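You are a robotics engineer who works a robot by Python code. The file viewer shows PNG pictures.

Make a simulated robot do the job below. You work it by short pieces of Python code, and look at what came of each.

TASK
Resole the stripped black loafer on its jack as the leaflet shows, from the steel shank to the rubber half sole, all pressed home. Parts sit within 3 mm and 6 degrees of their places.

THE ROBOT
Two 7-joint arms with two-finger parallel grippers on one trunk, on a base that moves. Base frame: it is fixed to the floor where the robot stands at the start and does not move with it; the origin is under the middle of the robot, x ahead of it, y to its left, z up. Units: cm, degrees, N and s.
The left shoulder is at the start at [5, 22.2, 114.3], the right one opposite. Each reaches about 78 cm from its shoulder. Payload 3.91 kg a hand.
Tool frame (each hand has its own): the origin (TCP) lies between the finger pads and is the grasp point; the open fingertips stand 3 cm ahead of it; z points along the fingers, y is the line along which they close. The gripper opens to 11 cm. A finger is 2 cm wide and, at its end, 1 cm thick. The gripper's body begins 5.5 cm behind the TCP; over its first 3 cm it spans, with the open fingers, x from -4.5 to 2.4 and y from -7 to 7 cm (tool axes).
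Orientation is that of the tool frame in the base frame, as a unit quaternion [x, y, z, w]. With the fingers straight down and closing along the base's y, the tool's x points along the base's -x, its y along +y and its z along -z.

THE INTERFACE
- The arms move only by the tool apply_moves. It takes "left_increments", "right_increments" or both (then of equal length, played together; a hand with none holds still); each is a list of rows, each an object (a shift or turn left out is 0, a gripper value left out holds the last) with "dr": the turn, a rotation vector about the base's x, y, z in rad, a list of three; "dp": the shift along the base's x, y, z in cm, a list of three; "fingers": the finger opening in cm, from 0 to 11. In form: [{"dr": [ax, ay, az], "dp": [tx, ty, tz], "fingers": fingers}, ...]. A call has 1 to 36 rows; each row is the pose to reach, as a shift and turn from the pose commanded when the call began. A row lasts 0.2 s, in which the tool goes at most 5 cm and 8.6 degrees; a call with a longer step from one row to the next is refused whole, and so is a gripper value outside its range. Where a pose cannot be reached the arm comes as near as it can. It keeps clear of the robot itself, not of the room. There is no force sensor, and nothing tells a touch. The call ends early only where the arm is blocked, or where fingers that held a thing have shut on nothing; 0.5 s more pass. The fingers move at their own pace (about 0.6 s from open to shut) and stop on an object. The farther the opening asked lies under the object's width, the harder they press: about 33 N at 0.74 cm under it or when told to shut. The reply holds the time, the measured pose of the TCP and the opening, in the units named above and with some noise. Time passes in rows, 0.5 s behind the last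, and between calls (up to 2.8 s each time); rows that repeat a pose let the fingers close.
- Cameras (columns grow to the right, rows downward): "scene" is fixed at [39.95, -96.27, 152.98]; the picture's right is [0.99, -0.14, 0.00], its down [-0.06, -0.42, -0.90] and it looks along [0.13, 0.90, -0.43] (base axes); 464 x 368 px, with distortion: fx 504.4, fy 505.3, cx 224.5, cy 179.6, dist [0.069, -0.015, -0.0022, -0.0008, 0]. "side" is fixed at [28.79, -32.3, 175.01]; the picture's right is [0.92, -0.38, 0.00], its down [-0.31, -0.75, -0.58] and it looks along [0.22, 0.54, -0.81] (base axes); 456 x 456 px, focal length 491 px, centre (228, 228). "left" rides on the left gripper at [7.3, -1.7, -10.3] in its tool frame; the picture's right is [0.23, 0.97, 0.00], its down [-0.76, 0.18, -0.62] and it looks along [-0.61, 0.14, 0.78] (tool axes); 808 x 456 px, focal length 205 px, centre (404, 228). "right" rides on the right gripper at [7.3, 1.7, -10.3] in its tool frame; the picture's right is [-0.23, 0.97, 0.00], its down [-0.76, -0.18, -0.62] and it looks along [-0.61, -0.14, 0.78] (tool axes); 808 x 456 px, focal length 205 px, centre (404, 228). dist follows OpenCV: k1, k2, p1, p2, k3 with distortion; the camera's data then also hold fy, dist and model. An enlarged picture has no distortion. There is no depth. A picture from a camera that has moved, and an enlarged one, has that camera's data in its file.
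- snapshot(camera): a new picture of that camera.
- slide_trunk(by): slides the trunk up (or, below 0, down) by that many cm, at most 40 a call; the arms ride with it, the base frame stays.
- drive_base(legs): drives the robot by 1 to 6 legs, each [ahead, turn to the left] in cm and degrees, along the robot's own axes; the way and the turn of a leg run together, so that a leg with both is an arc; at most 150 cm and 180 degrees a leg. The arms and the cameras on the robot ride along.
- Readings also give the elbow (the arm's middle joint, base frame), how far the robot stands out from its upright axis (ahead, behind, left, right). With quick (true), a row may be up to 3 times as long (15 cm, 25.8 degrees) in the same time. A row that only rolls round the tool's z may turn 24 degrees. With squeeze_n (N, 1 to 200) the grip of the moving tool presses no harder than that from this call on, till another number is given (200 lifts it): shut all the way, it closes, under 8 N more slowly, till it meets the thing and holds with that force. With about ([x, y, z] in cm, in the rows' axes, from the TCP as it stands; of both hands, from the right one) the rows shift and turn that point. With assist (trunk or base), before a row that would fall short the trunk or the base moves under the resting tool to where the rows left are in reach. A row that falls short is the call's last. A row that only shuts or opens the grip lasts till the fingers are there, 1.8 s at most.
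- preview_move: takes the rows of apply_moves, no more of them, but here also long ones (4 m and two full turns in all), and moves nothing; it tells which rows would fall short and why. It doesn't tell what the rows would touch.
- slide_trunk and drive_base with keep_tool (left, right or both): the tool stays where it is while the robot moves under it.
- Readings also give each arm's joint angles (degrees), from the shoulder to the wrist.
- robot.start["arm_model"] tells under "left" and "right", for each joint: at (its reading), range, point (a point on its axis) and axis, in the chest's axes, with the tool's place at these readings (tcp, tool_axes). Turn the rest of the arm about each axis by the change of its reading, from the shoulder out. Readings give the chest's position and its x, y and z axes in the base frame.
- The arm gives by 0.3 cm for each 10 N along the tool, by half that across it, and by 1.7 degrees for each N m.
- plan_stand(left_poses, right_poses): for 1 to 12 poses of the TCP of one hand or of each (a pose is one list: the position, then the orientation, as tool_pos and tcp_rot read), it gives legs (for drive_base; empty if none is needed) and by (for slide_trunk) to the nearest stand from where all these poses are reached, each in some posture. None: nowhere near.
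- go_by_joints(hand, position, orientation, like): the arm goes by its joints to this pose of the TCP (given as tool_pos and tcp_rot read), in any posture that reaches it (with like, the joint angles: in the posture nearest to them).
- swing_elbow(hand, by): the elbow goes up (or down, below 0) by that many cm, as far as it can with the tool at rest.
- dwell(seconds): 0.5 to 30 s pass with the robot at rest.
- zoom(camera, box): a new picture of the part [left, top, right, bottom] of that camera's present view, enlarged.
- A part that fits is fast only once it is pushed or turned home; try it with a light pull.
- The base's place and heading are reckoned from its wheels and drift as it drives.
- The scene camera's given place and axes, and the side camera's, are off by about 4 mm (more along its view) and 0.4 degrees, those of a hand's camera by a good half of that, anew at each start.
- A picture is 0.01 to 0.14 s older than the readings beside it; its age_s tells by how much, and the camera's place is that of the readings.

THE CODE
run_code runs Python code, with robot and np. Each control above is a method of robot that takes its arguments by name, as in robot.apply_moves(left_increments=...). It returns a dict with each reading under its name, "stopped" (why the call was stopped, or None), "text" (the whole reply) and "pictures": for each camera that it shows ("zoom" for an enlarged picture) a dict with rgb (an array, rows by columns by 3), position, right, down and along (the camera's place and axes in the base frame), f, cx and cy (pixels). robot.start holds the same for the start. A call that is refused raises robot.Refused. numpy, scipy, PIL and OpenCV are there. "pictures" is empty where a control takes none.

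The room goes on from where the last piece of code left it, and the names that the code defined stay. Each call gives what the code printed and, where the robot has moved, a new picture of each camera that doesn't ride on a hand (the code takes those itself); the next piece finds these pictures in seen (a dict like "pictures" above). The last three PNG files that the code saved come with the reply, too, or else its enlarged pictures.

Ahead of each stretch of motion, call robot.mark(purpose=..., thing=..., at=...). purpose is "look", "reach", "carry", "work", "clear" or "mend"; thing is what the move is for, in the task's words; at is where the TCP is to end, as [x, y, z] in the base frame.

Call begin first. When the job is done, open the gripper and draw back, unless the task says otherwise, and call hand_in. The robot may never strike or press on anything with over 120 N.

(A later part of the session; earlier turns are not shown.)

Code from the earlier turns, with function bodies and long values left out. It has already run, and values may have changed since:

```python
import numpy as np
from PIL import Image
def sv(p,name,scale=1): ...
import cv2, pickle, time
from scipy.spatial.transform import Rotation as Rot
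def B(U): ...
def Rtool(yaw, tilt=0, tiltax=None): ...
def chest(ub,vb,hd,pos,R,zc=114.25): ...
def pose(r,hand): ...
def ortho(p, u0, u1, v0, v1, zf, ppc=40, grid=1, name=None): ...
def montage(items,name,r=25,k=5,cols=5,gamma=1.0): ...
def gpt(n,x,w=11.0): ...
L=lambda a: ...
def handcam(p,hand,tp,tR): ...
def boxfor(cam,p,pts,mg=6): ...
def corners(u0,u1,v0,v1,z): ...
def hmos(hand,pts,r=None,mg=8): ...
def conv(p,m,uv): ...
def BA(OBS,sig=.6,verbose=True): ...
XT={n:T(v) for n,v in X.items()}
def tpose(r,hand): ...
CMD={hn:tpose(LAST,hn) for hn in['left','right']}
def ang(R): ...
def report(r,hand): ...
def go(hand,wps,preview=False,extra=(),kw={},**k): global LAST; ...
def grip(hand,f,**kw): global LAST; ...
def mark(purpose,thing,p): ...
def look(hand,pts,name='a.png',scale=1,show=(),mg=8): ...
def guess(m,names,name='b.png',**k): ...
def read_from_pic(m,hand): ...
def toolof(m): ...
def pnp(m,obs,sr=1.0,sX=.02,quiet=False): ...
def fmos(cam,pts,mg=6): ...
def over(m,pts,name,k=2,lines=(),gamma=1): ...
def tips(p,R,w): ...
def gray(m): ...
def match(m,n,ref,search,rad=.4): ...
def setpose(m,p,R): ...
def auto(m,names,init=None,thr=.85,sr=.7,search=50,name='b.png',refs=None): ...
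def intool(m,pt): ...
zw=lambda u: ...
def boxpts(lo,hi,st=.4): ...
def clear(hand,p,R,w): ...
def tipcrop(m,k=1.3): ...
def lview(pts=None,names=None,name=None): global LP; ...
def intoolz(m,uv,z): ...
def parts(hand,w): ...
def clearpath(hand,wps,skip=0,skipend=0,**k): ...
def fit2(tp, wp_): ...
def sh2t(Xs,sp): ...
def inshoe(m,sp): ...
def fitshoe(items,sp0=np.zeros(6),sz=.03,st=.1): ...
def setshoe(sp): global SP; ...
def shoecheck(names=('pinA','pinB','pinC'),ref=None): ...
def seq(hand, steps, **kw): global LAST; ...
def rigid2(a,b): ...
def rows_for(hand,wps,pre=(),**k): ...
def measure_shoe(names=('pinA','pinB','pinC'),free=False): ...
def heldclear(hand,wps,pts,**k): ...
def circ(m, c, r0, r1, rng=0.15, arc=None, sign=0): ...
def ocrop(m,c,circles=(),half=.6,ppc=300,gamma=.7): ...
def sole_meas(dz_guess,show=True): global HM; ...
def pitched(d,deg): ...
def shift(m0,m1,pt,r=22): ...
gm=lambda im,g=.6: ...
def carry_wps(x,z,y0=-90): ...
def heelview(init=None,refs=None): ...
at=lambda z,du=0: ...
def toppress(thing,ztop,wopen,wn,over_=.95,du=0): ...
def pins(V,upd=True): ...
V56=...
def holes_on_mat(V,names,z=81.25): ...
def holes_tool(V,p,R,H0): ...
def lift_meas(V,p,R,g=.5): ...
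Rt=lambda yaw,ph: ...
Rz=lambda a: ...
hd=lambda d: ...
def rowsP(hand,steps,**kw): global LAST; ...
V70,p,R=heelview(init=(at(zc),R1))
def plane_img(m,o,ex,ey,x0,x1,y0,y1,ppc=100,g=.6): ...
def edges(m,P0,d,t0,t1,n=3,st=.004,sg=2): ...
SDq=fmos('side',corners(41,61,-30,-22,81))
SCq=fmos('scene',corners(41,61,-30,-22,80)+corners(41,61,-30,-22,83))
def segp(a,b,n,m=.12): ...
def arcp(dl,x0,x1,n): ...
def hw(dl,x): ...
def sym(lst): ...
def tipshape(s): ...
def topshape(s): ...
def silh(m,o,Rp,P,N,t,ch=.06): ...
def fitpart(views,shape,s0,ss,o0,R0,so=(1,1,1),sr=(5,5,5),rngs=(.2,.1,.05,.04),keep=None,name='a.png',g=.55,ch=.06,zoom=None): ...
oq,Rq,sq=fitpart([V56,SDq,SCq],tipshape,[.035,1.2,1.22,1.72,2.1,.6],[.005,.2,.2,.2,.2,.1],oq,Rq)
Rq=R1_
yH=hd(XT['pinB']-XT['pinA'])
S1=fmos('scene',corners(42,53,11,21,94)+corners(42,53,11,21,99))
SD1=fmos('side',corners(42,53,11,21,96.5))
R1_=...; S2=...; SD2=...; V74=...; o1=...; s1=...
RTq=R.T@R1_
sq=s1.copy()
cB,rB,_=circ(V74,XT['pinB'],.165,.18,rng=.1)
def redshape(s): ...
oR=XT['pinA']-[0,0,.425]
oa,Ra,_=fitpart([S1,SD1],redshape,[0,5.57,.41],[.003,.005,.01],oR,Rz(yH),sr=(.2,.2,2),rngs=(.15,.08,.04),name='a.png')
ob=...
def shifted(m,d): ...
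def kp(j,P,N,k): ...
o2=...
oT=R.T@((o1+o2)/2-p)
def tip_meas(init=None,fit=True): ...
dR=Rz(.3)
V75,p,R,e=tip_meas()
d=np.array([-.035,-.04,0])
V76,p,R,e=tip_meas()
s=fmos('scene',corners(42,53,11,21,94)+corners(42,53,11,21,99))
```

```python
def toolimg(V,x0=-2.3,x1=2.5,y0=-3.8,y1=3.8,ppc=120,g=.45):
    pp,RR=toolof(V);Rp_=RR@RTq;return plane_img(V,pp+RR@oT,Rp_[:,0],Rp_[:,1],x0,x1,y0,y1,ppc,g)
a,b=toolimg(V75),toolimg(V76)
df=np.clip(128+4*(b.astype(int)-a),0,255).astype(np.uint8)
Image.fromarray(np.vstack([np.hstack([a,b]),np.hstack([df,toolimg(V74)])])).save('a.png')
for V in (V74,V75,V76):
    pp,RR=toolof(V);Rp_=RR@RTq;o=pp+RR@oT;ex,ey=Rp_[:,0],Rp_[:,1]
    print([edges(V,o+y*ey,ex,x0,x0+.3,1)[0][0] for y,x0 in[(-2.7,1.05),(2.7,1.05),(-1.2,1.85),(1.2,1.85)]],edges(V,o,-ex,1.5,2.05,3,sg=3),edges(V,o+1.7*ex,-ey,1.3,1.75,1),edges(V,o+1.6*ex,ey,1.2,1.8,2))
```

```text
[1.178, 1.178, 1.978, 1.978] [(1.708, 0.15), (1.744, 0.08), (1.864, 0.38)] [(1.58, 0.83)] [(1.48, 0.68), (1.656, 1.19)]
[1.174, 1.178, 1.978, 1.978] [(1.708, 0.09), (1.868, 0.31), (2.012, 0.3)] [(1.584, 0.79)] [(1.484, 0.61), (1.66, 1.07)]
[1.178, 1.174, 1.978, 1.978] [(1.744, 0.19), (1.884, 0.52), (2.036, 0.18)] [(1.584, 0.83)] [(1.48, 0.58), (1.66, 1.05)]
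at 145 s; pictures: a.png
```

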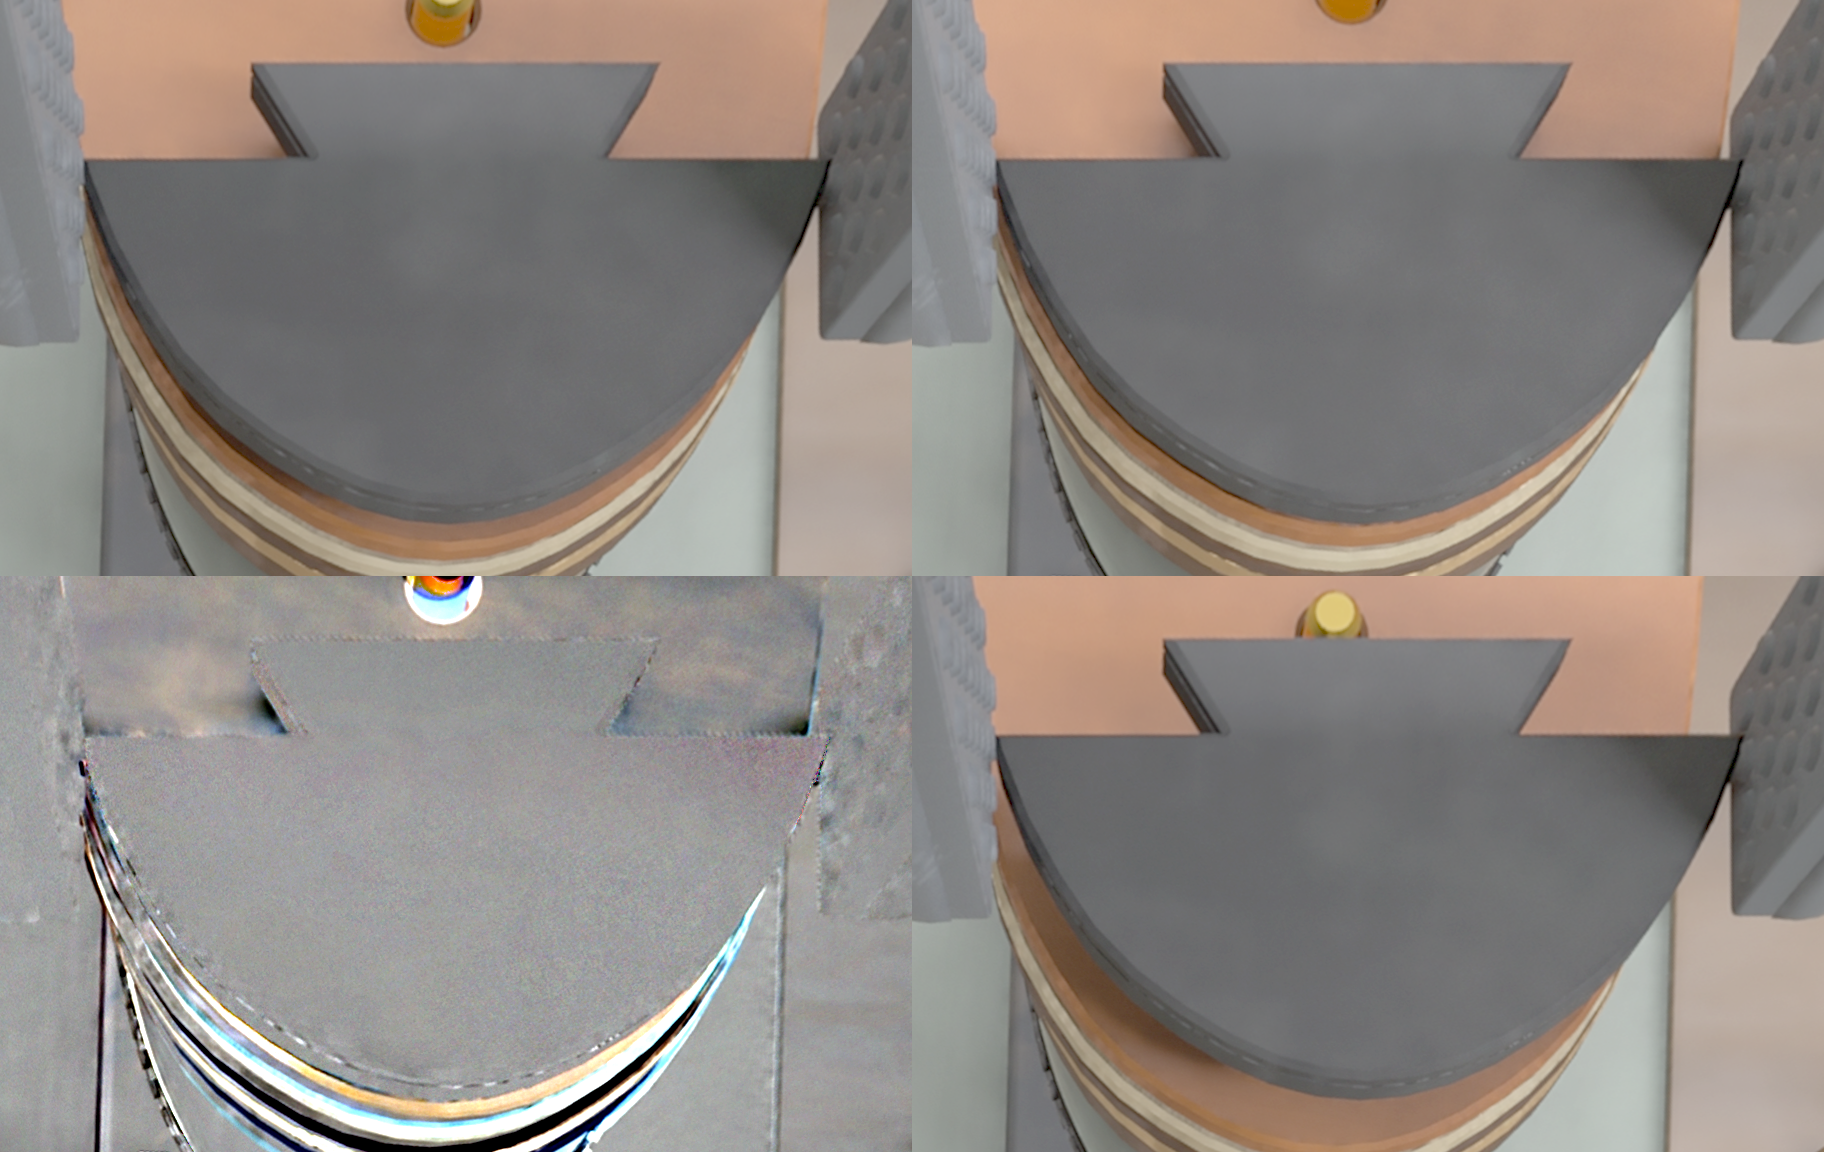

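```python
CMD['right']=(p,R);d=np.array([.005,.02,0])
seq('right',[(p+d+[0,0,-.15],None),(p+d+[0,0,-.36],None)])
V77,p,R,e=tip_meas()
a,b=toolimg(V75),toolimg(V77);df=np.clip(128+4*(b.astype(int)-a),0,255).astype(np.uint8);Image.fromarray(np.hstack([b,df])).save('a.png')
s=fmos('scene',corners(42,53,11,21,94)+corners(42,53,11,21,99));over(s,[],'c.png',3,gamma=.6)
```

```text
t 146.0 read [45.79 16.1  99.62] [ 2.28  0.37 -0.18] cmd [46.02 16.11 99.12] [ 1.97  0.7  -0.35] w 6.19 q [101.   6. -92. 102. -80.  87. -86.] elbow [ 47. -13. 120.] chest 114.43  
(1192, 1749, 3)
{'eH': [0.1, 0.0], 'eN': [0.2, 0.5], 'eF': [-0.5, -0.7], 'uNB': [0.2, -0.2], 'pm1': [-0.1, -0.3], 'pm2': [0.1, -0.5], 'pm3': [-0.1, 0.1], 'pm4': [0.1, 0.3], 'ra1': [0.0, -0.1], 'ra2': [0.1, 0.1], 'ra3': [-0.1, 0.1], 'ra4': [-0.3, -0.3], 'ra5': [0.1, 0.1], 'ra7': [-0.1, 0.2], 'mN2': [0.1, -0.2], 'bolt': [-0.1, 1.5], 'er1': [0.2, 0.0], 'er2': [-0.1, 0.0]}
PnP [46.027 16.12  99.284] [ 2.21  0.5  -0.27] tip [46.001 16.105 96.285] | read [45.73 16.22 99.78] [ 2.22  0.3  -0.18] | diff [ 0.29 -0.1  -0.49] | vs cmd [0.01 0.01 0.16]
n 108 med 0.14; 
o [45.146 16.089 96.837] ypr [ 1.86 -0.42  0.22] s [0.035 1.205 1.213 1.726 2.008 0.578]
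pinB [-0.004 -0.01   0.   ] in tool [0.86  0.014 2.455] [ 0.33  0.03 -0.18] e [ 0.005 -0.002  0.236]
at 146 s; pictures: scene, side, a.png, c.png
```

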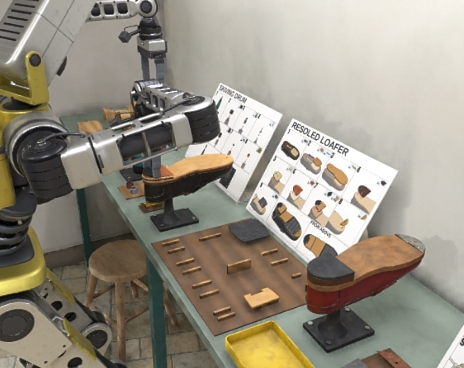

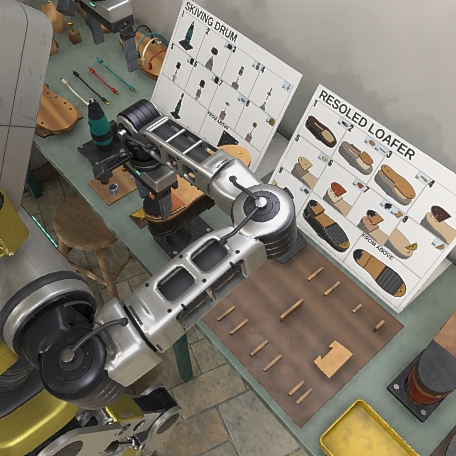

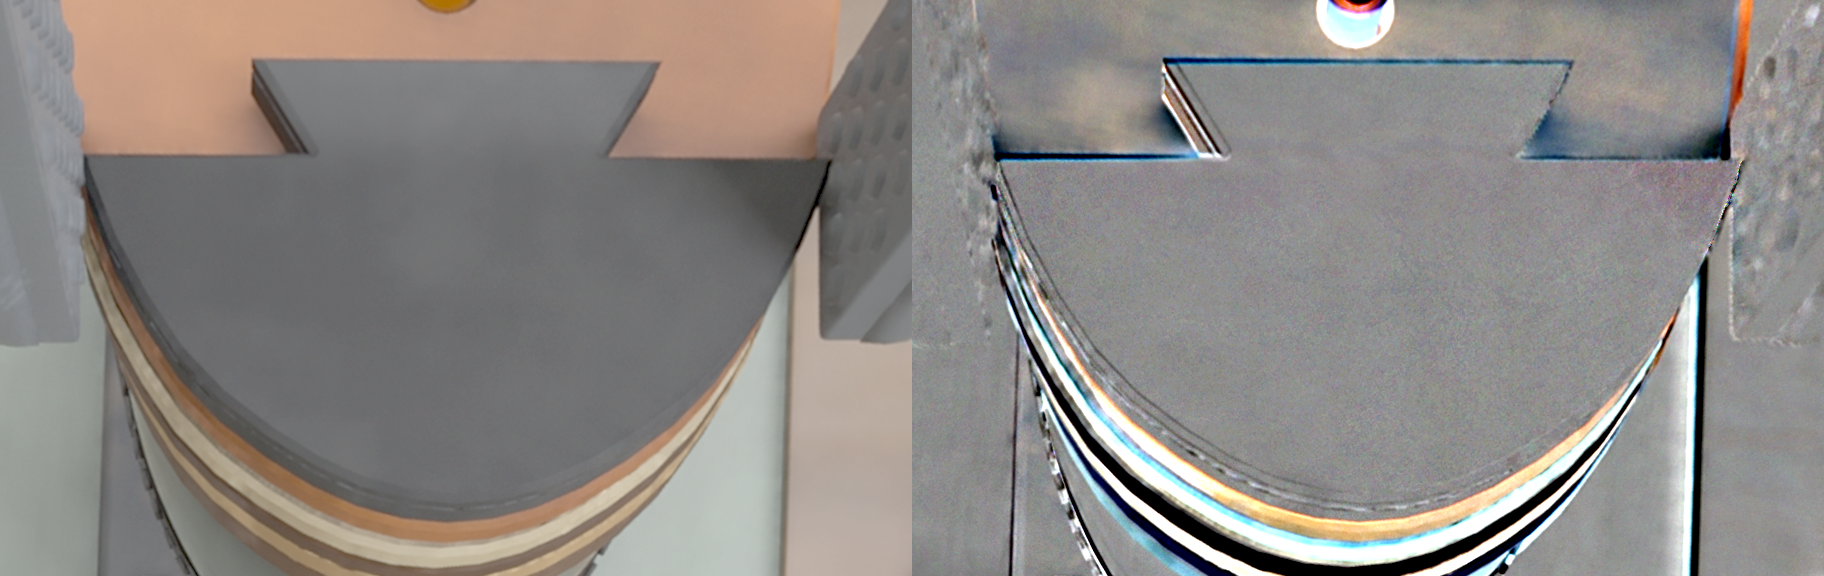

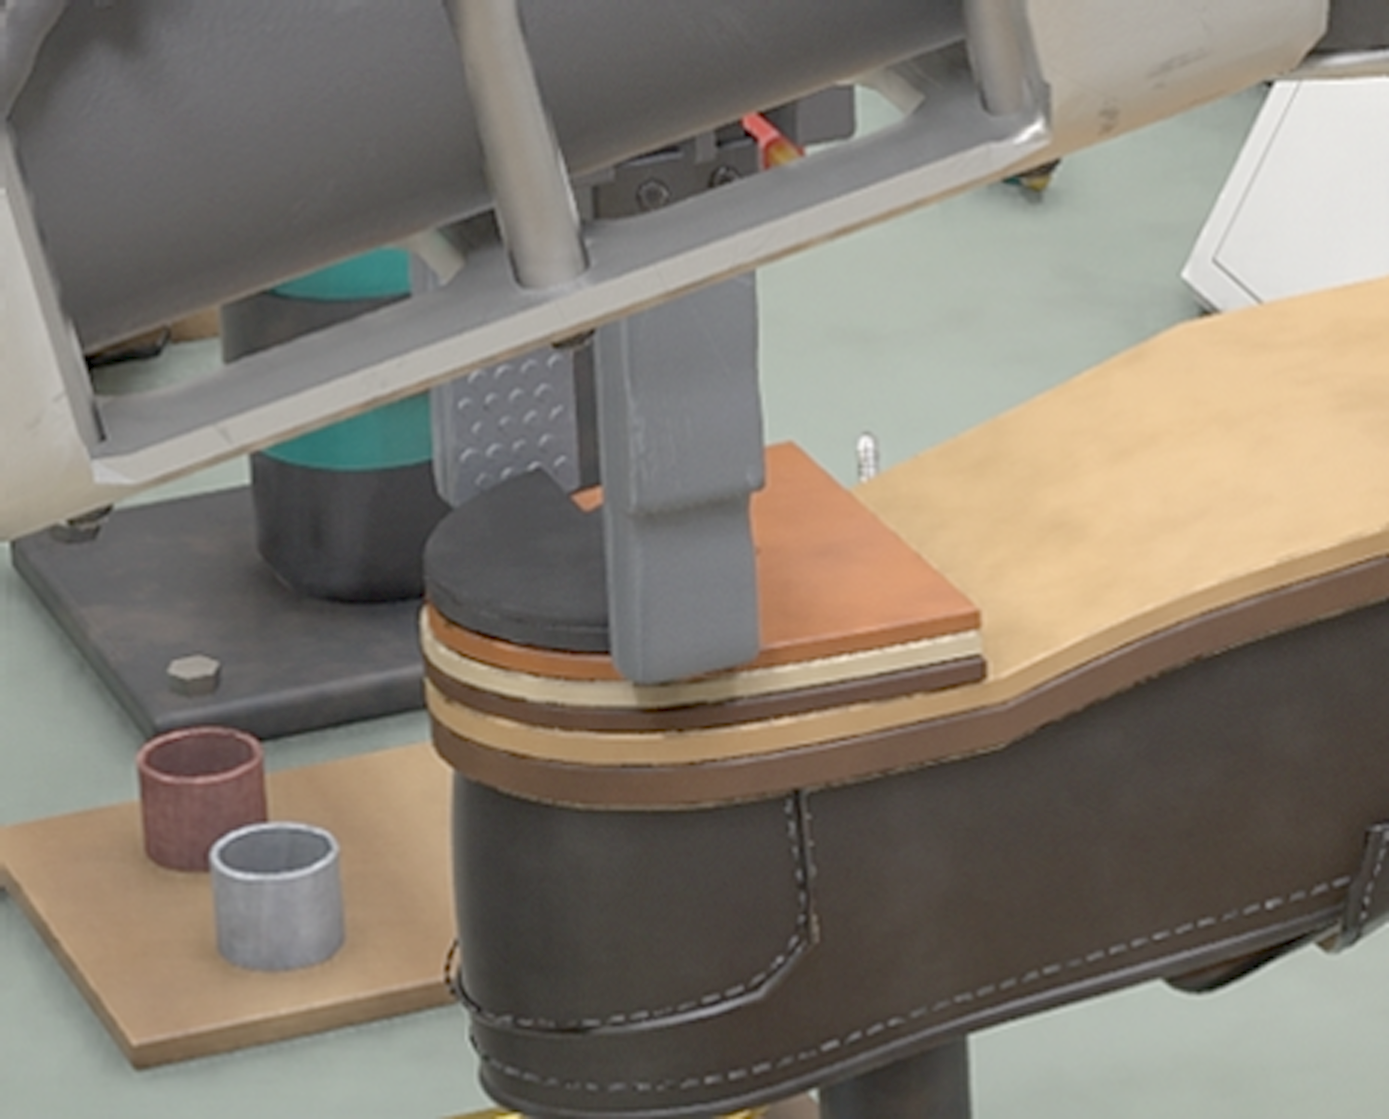

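```python
CMD['right']=(np.array([p[0],p[1],99.14]),R);q=p.copy()
at=lambda z,du=0:np.array([q[0]+du,q[1],z])
zc=99.83;du=-.55
mark('work','black rubber heel tip',at(zc,du))
seq('right',[(at(99.33),7.0),(at(zc+.15,du*.2),None),(at(zc+.5,du*.7),None),(at(zc+.6,du),2.0),(at(zc+.55,du),None),(at(zc+.35,du),None)],squeeze_n=200)
S3=fmos('scene',corners(42,53,11,21,94)+corners(42,53,11,21,99));over(S3,[],'b.png',3,gamma=.6)
seq('right',[(at(zc+.05,du),None),(at(zc-.3,du),None),(at(zc-.7,du),None),(at(zc-1.0,du),None)])
V78,p,R=heelview(init=(at(zc,du),R))
S4=fmos('scene',corners(42,53,11,21,94)+corners(42,53,11,21,99));over(S4,[],'c.png',3,gamma=.6)
for n,pt in [('tip',[43.7,16.9,96.8]),('red corner',[50.8,12.7,96.1]),('welt',[44.5,13.5,94.0])]: print(n,shift(S3,S4,pt,9))
```

```text
t 147.4 read [ 45.06  16.17 100.43] [ 2.28  0.26 -0.19] cmd [ 45.48  16.12 100.18] [ 2.21  0.5  -0.27] w 2.0 q [101.   6. -91. 103. -79.  88. -85.] elbow [ 47. -13. 120.] chest 114.42  
t 148.5 read [ 45.09  16.21 100.2 ] [ 2.17 -0.11 -0.02] cmd [45.48 16.12 98.83] [ 2.21  0.5  -0.27] w 2.0 q [101.   6. -91. 103. -79.  87. -85.] elbow [ 47. -12. 120.] chest 114.43  
(1160, 1700, 3)
{'eH': [0.1, 0.1], 'eN': [0.1, 0.3], 'eF': [-0.6, -1.1], 'pm1': [-0.1, -0.2], 'pm2': [0.2, -0.4], 'pm3': [0.1, -0.1], 'pm4': [-0.0, -0.0], 'ra1': [0.1, -0.1], 'ra2': [0.0, 0.2], 'ra3': [-0.1, 0.2], 'ra4': [-0.2, -0.4], 'ra5': [0.0, -0.0], 'ra7': [-0.0, -0.0], 'mN2': [-0.0, -0.1], 'bolt': [0.1, 1.4], 'er1': [0.3, 0.2], 'er2': [-0.1, 0.2]}
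PnP [45.386 16.205 99.858] [ 2.23 -0.07  0.03] tip [45.39  16.206 96.858] | read [ 45.13  16.35 100.29] [ 2.22 -0.18 -0.  ] | diff [ 0.25 -0.15 -0.43] | vs cmd [-0.09  0.09  1.03]
tip (array([-0.006,  0.017]), 1.0)
red corner (array([0., 0.]), 1.0)
welt (array([-0.011,  0.006]), 0.99)
at 148 s; pictures: scene, side, b.png, c.png
```

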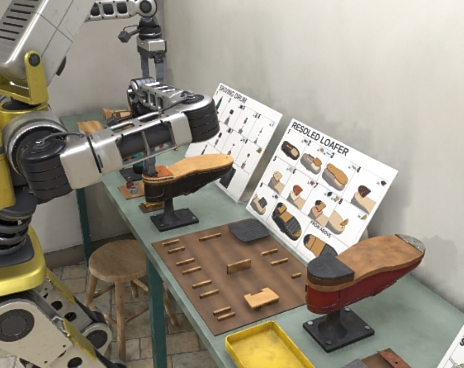

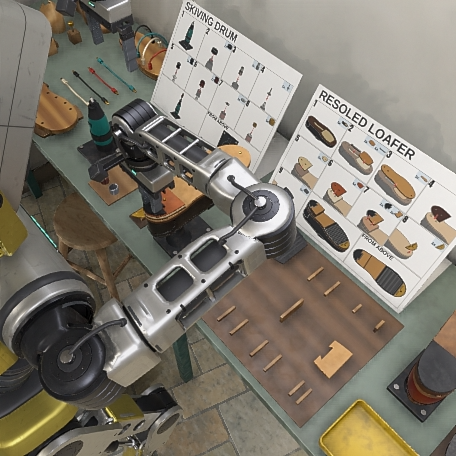

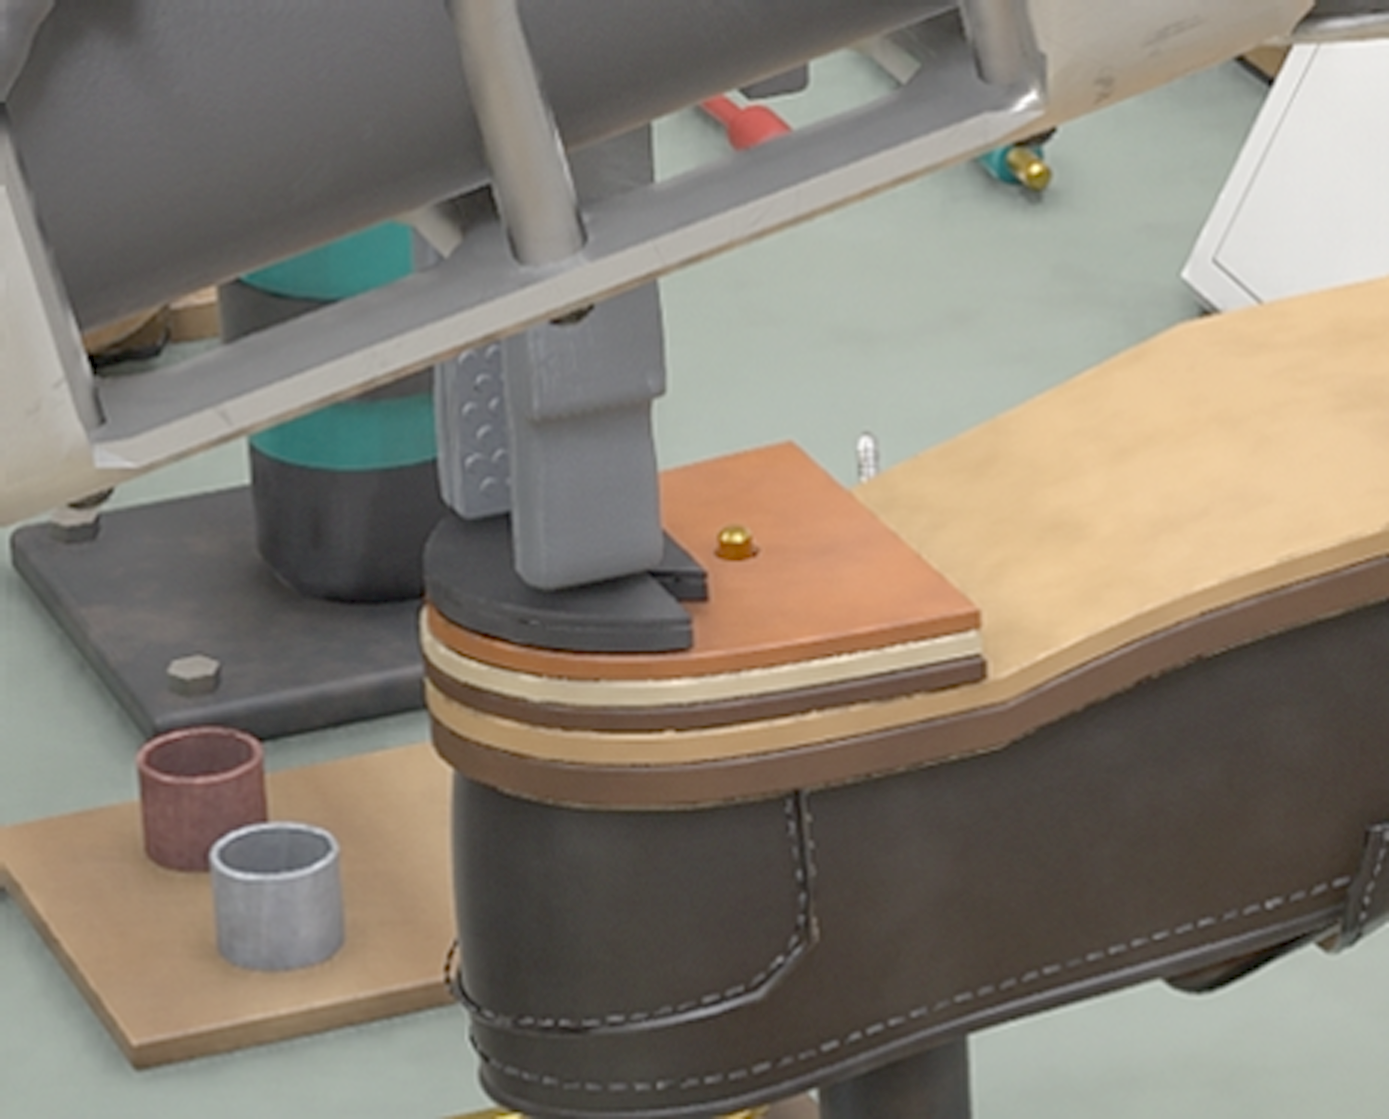

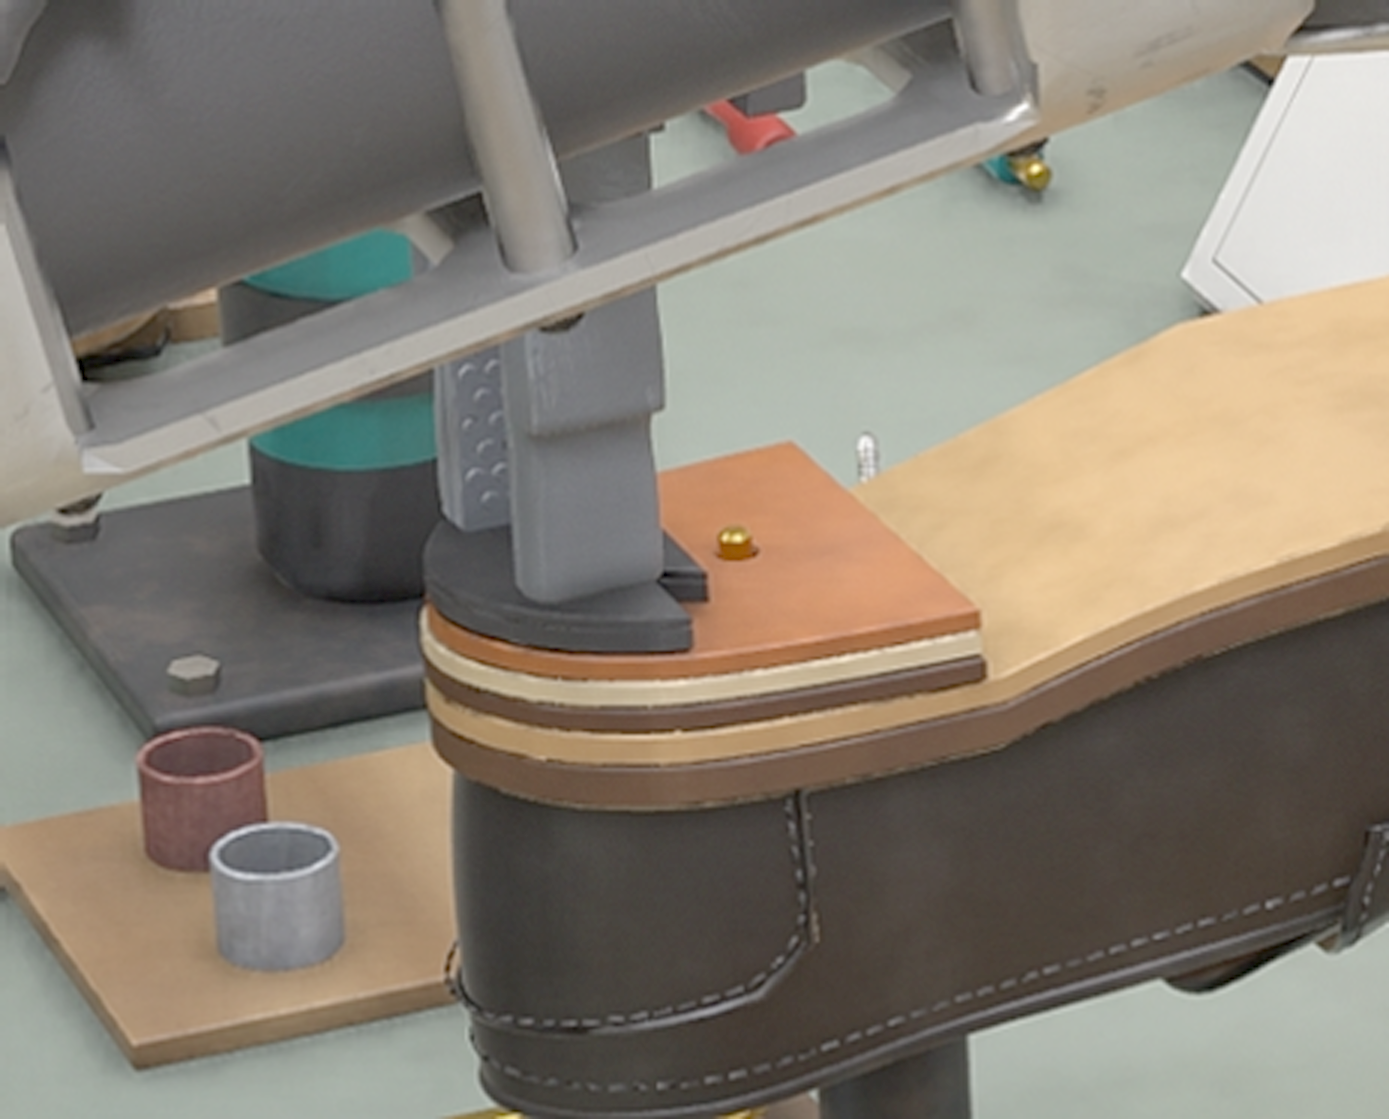

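```python
mark('work','black rubber heel tip',at(99.6))
seq('right',[(at(zc-.5,du),None),(at(zc+.05,du),None),(at(zc+.5,du),None),(at(zc+.55,du*.4),7.0),(at(zc+.45,0),None),(at(zc+.1),None),(at(zc-.25),None),(at(99.35),None)])
V79,p,R=heelview()
o1,R1_,s1=fitpart([V79],tipshape,sq,[.001]*6,XT['pinA']+[0,0,.27],Rz(yH),so=(1,1,.03),sr=(.2,.2,2),rngs=(.1,.06,.04),zoom=1000)
print('tcp in part',R1_.T@(p-o1))
if abs((R1_.T@(p-o1))[1])<.1 and p[2]<99.52:
    CMD['right']=(p,R);q=p+[0,-(R1_.T@(p-o1))[1],0]
    seq('right',[(q,0)],squeeze_n=2)
    S5=fmos('scene',corners(42,53,11,21,94)+corners(42,53,11,21,99))
    seq('right',[(q+[0,0,.15],None),(q+[0,0,.3],None)])
    S6=fmos('scene',corners(42,53,11,21,94)+corners(42,53,11,21,99));over(S6,[],'c.png',3,gamma=.6)
    V80,p,R=heelview()
    for n,pt in [('tip',[43.7,16.9,96.8]),('red corner',[50.8,12.7,96.1]),('welt',[44.5,13.5,94.0])]: print(n,shift(S4,S5,pt,9),shift(S4,S6,pt,9))
```

```text
t 150.3 read [45.66 16.12 99.51] [ 2.28  0.26 -0.19] cmd [46.03 16.12 99.35] [ 2.21  0.5  -0.27] w 6.99 q [101.   6. -93. 102. -79.  86. -86.] elbow [ 47. -12. 120.] chest 114.33  
(1196, 1751, 3)
{'eH': [0.0, -0.0], 'eN': [0.1, 0.2], 'eF': [-0.4, -0.7], 'uNB': [0.2, -0.3], 'pm1': [-0.0, -0.2], 'pm2': [0.2, -0.5], 'pm4': [0.2, 0.2], 'ra1': [0.0, -0.1], 'ra2': [0.1, 0.1], 'ra3': [-0.0, 0.1], 'ra4': [-0.2, -0.1], 'ra5': [-0.0, 0.1], 'ra7': [-0.0, 0.1], 'mN2': [0.1, -0.2], 'bolt': [-0.1, 1.4], 'er1': [0.1, 0.1], 'er2': [-0.2, 0.3]}
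PnP [45.972 16.153 99.263] [ 2.23  0.29 -0.23] tip [45.956 16.142 96.263] | read [45.65 16.36 99.57] [ 2.34  0.28 -0.14] | diff [ 0.32 -0.2  -0.3 ] | vs cmd [-0.06  0.03 -0.09]
n 105 med 0.31; 
o [45.143 16.088 96.849] ypr [ 1.75 -0.1   0.02] s [0.035 1.205 1.213 1.726 2.008 0.578]
tcp in part [0.83522817 0.04073571 2.41198209]
t 151.3 read [45.65 16.11 99.51] [ 2.28  0.26 -0.19] cmd [45.97 16.11 99.26] [ 2.23  0.29 -0.23] w 6.21 q [101.   6. -93. 102. -79.  86. -86.] elbow [ 47. -12. 120.] chest 114.33  
t 152.3 read [45.7  16.16 99.65] [ 2.17  0.49 -0.16] cmd [45.97 16.11 99.56] [ 2.23  0.29 -0.23] w 6.24 q [102.   6. -92. 102. -79.  87. -86.] elbow [ 47. -12. 120.] chest 114.33  
(1188, 1740, 3)
{'eH': [0.1, 0.1], 'eN': [0.2, 0.4], 'eF': [-0.5, -0.6], 'uNB': [0.1, -0.4], 'pm1': [-0.2, -0.2], 'pm2': [-0.0, -0.4], 'pm3': [0.1, 0.1], 'pm4': [0.2, 0.4], 'ra1': [0.2, -0.2], 'ra2': [0.1, 0.2], 'ra3': [-0.0, 0.1], 'ra4': [-0.4, -0.3], 'ra5': [0.1, 0.1], 'ra7': [-0.1, 0.2], 'mN2': [0.1, -0.2], 'bolt': [-0.1, 1.4], 'er1': [0.2, -0.6], 'er2': [-0.1, 0.3]}
PnP [45.979 16.142 99.422] [ 2.23  0.33 -0.23] tip [45.961 16.13  96.422] | read [45.64 16.2  99.96] [ 2.25  0.24 -0.21] | diff [ 0.34 -0.06 -0.54] | vs cmd [ 0.01  0.03 -0.14]
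tip (array([ 0.   , -0.029]), 0.97) (array([ 0.034, -0.223]), 0.97)
red corner (array([-0.068,  0.011]), 0.99) (array([-0.057, -0.136]), 0.98)
welt (array([ 0.073, -0.006]), 0.97) (array([ 0.045, -0.198]), 0.99)
at 152 s; pictures: scene, side, a.png, c.png
```

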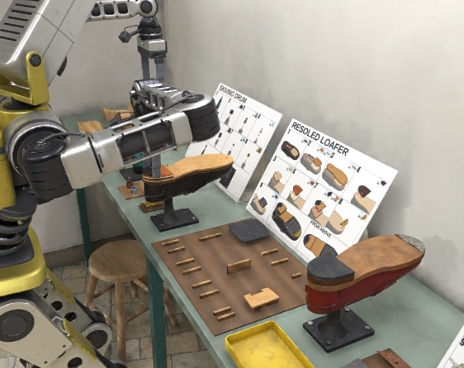

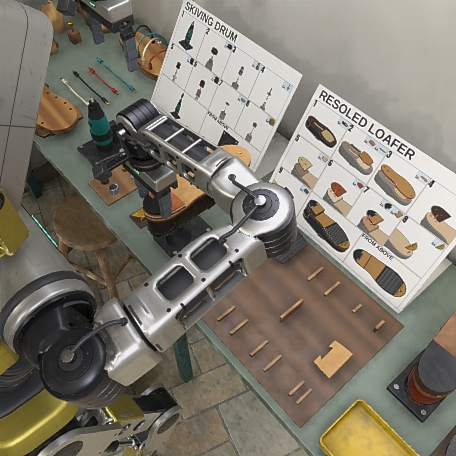

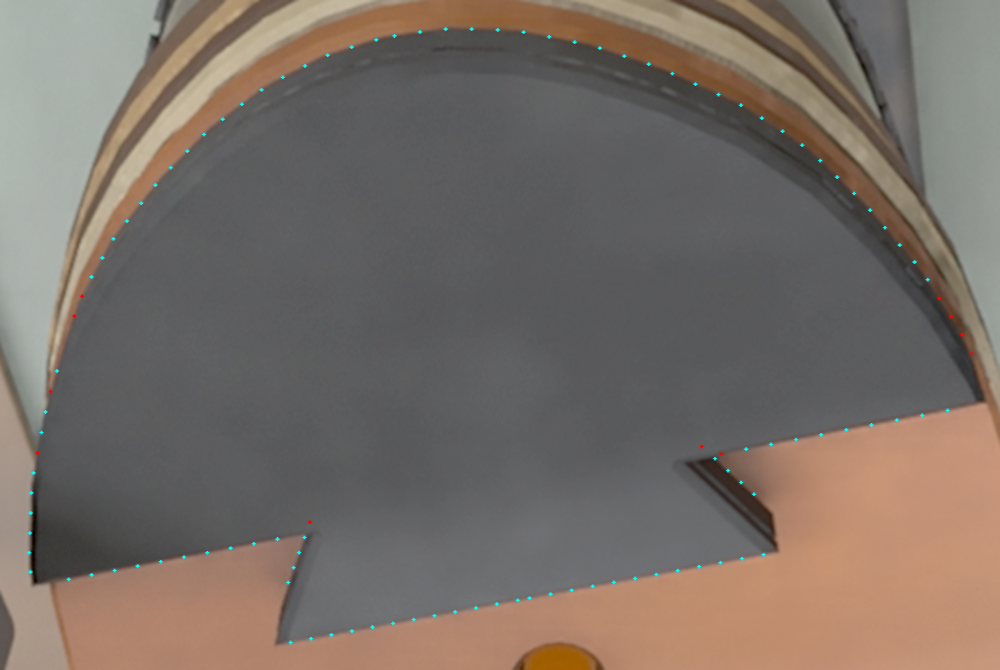

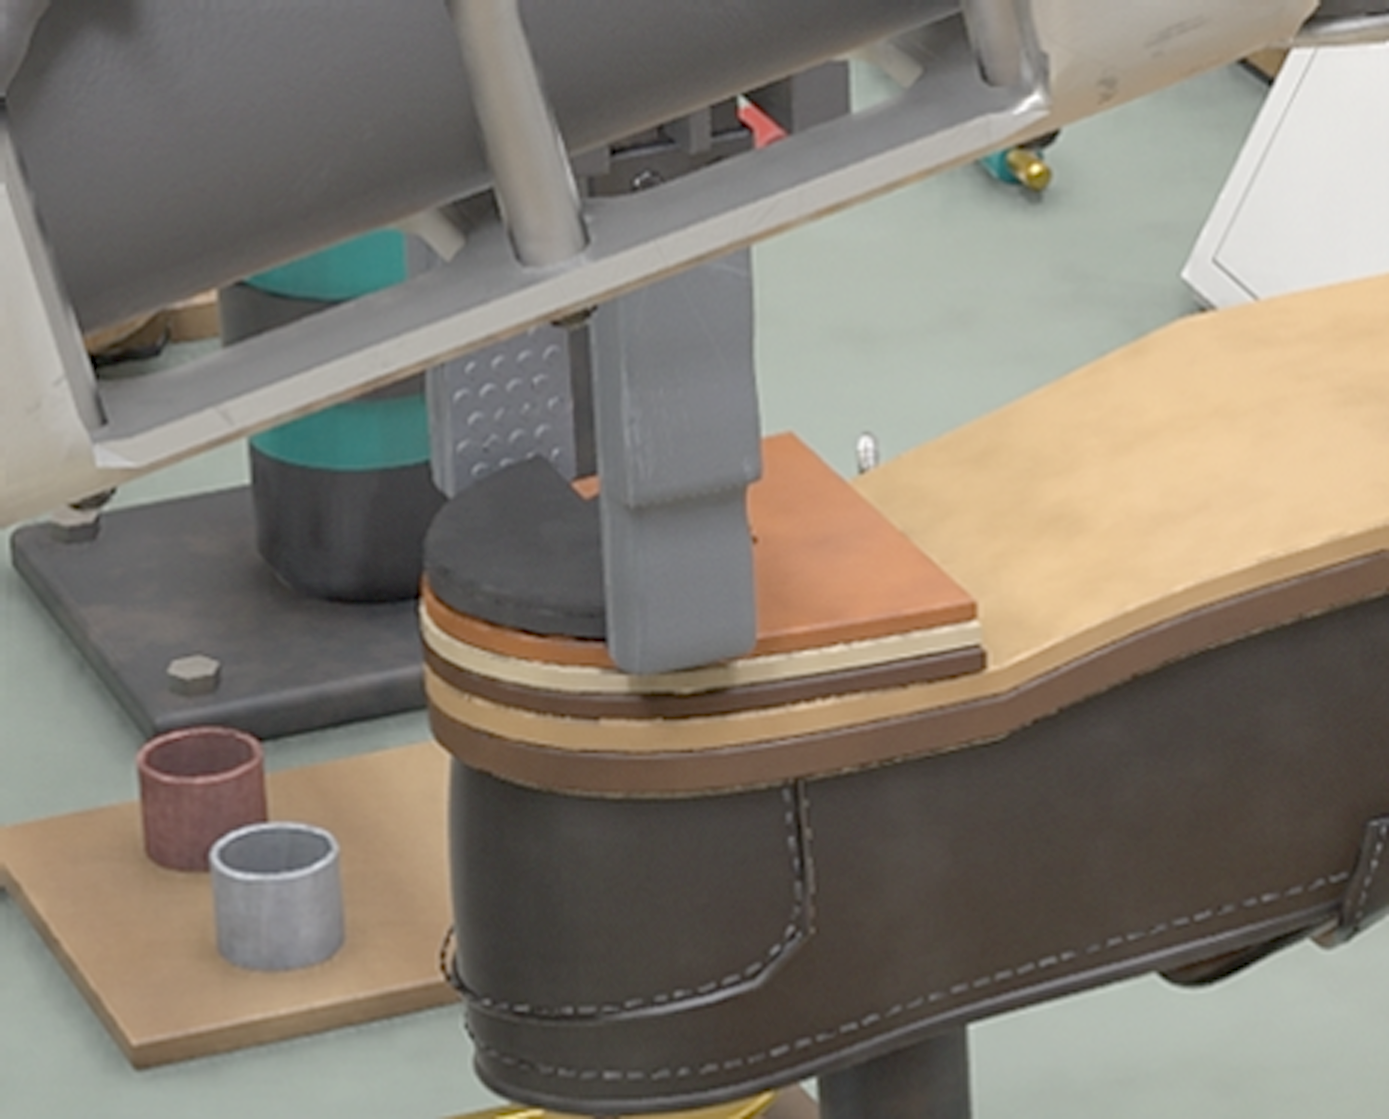

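```python
mark('clear','black rubber heel tip',q)
seq('right',[(q+[0,0,.12],None),(q+[0,0,-.03],None),(q+[0,0,-.03],7.1)])
S7=fmos('scene',corners(42,53,11,21,94)+corners(42,53,11,21,99))
cr=lambda m:cv2.resize(gm(m['rgb'][140:290,130:350],.6),None,fx=4.3,fy=4.3,interpolation=cv2.INTER_CUBIC)
Image.fromarray(np.vstack([np.hstack([cr(S4),cr(S5)]),np.hstack([cr(S6),cr(S7)])])).save('c.png')
V81,p,R=heelview();sv(V81,'b.png',1)
cB,rB,_=circ(V81,XT['pinB'],.165,.18,rng=.15);print('pinB',cB-XT['pinB'])
o1,R1_,s1=fitpart([V81],tipshape,sq,[.001]*6,XT['pinA']+[0,0,.27],Rz(yH),so=(1,1,.03),sr=(.2,.2,2),rngs=(.1,.06,.04),zoom=1000,name=None)
for n,pt in [('tip',[43.7,16.9,96.8]),('red corner',[50.8,12.7,96.1]),('welt',[44.5,13.5,94.0])]: print(n,shift(S4,S7,pt,9))
```

```text
t 153.2 read [45.49 16.19 99.51] [ 2.28  0.15 -0.21] cmd [45.97 16.11 99.23] [ 2.23  0.29 -0.23] w 7.12 q [101.   6. -93. 102. -79.  86. -86.] elbow [ 47. -13. 120.] chest 114.33  
(1193, 1746, 3)
{'eH': [0.1, 0.2], 'eN': [0.3, 0.4], 'eF': [-0.5, -0.9], 'uNB': [0.3, -0.1], 'pm1': [-0.3, -0.2], 'pm2': [0.1, -0.5], 'pm4': [0.2, 0.3], 'ra1': [0.1, -0.1], 'ra2': [0.1, 0.2], 'ra3': [-0.1, 0.2], 'ra4': [-0.2, -0.2], 'ra5': [-0.1, -0.0], 'ra7': [-0.0, 0.1], 'mN2': [0.1, -0.4], 'bolt': [-0.1, 1.4], 'er1': [-0.0, -0.3], 'er2': [-0.1, 0.3]}
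PnP [45.822 16.138 99.152] [ 2.23  0.17 -0.22] tip [45.813 16.126 96.152] | read [45.48 16.23 99.52] [ 2.28  0.16 -0.2 ] | diff [ 0.34 -0.1  -0.37] | vs cmd [-0.15  0.02 -0.08]
pinB [0.003 0.027 0.   ]
n 103 med 0.21; 
o [45.144 16.146 96.857] ypr [ 1.58 -0.09 -0.01] s [0.035 1.205 1.213 1.726 2.008 0.578]
tip (array([ 0.011, -0.046]), 0.97)
red corner (array([-0.085,  0.   ]), 0.98)
welt (array([ 0.04 , -0.017]), 0.99)
at 153 s; pictures: scene, side, c.png, b.png
```

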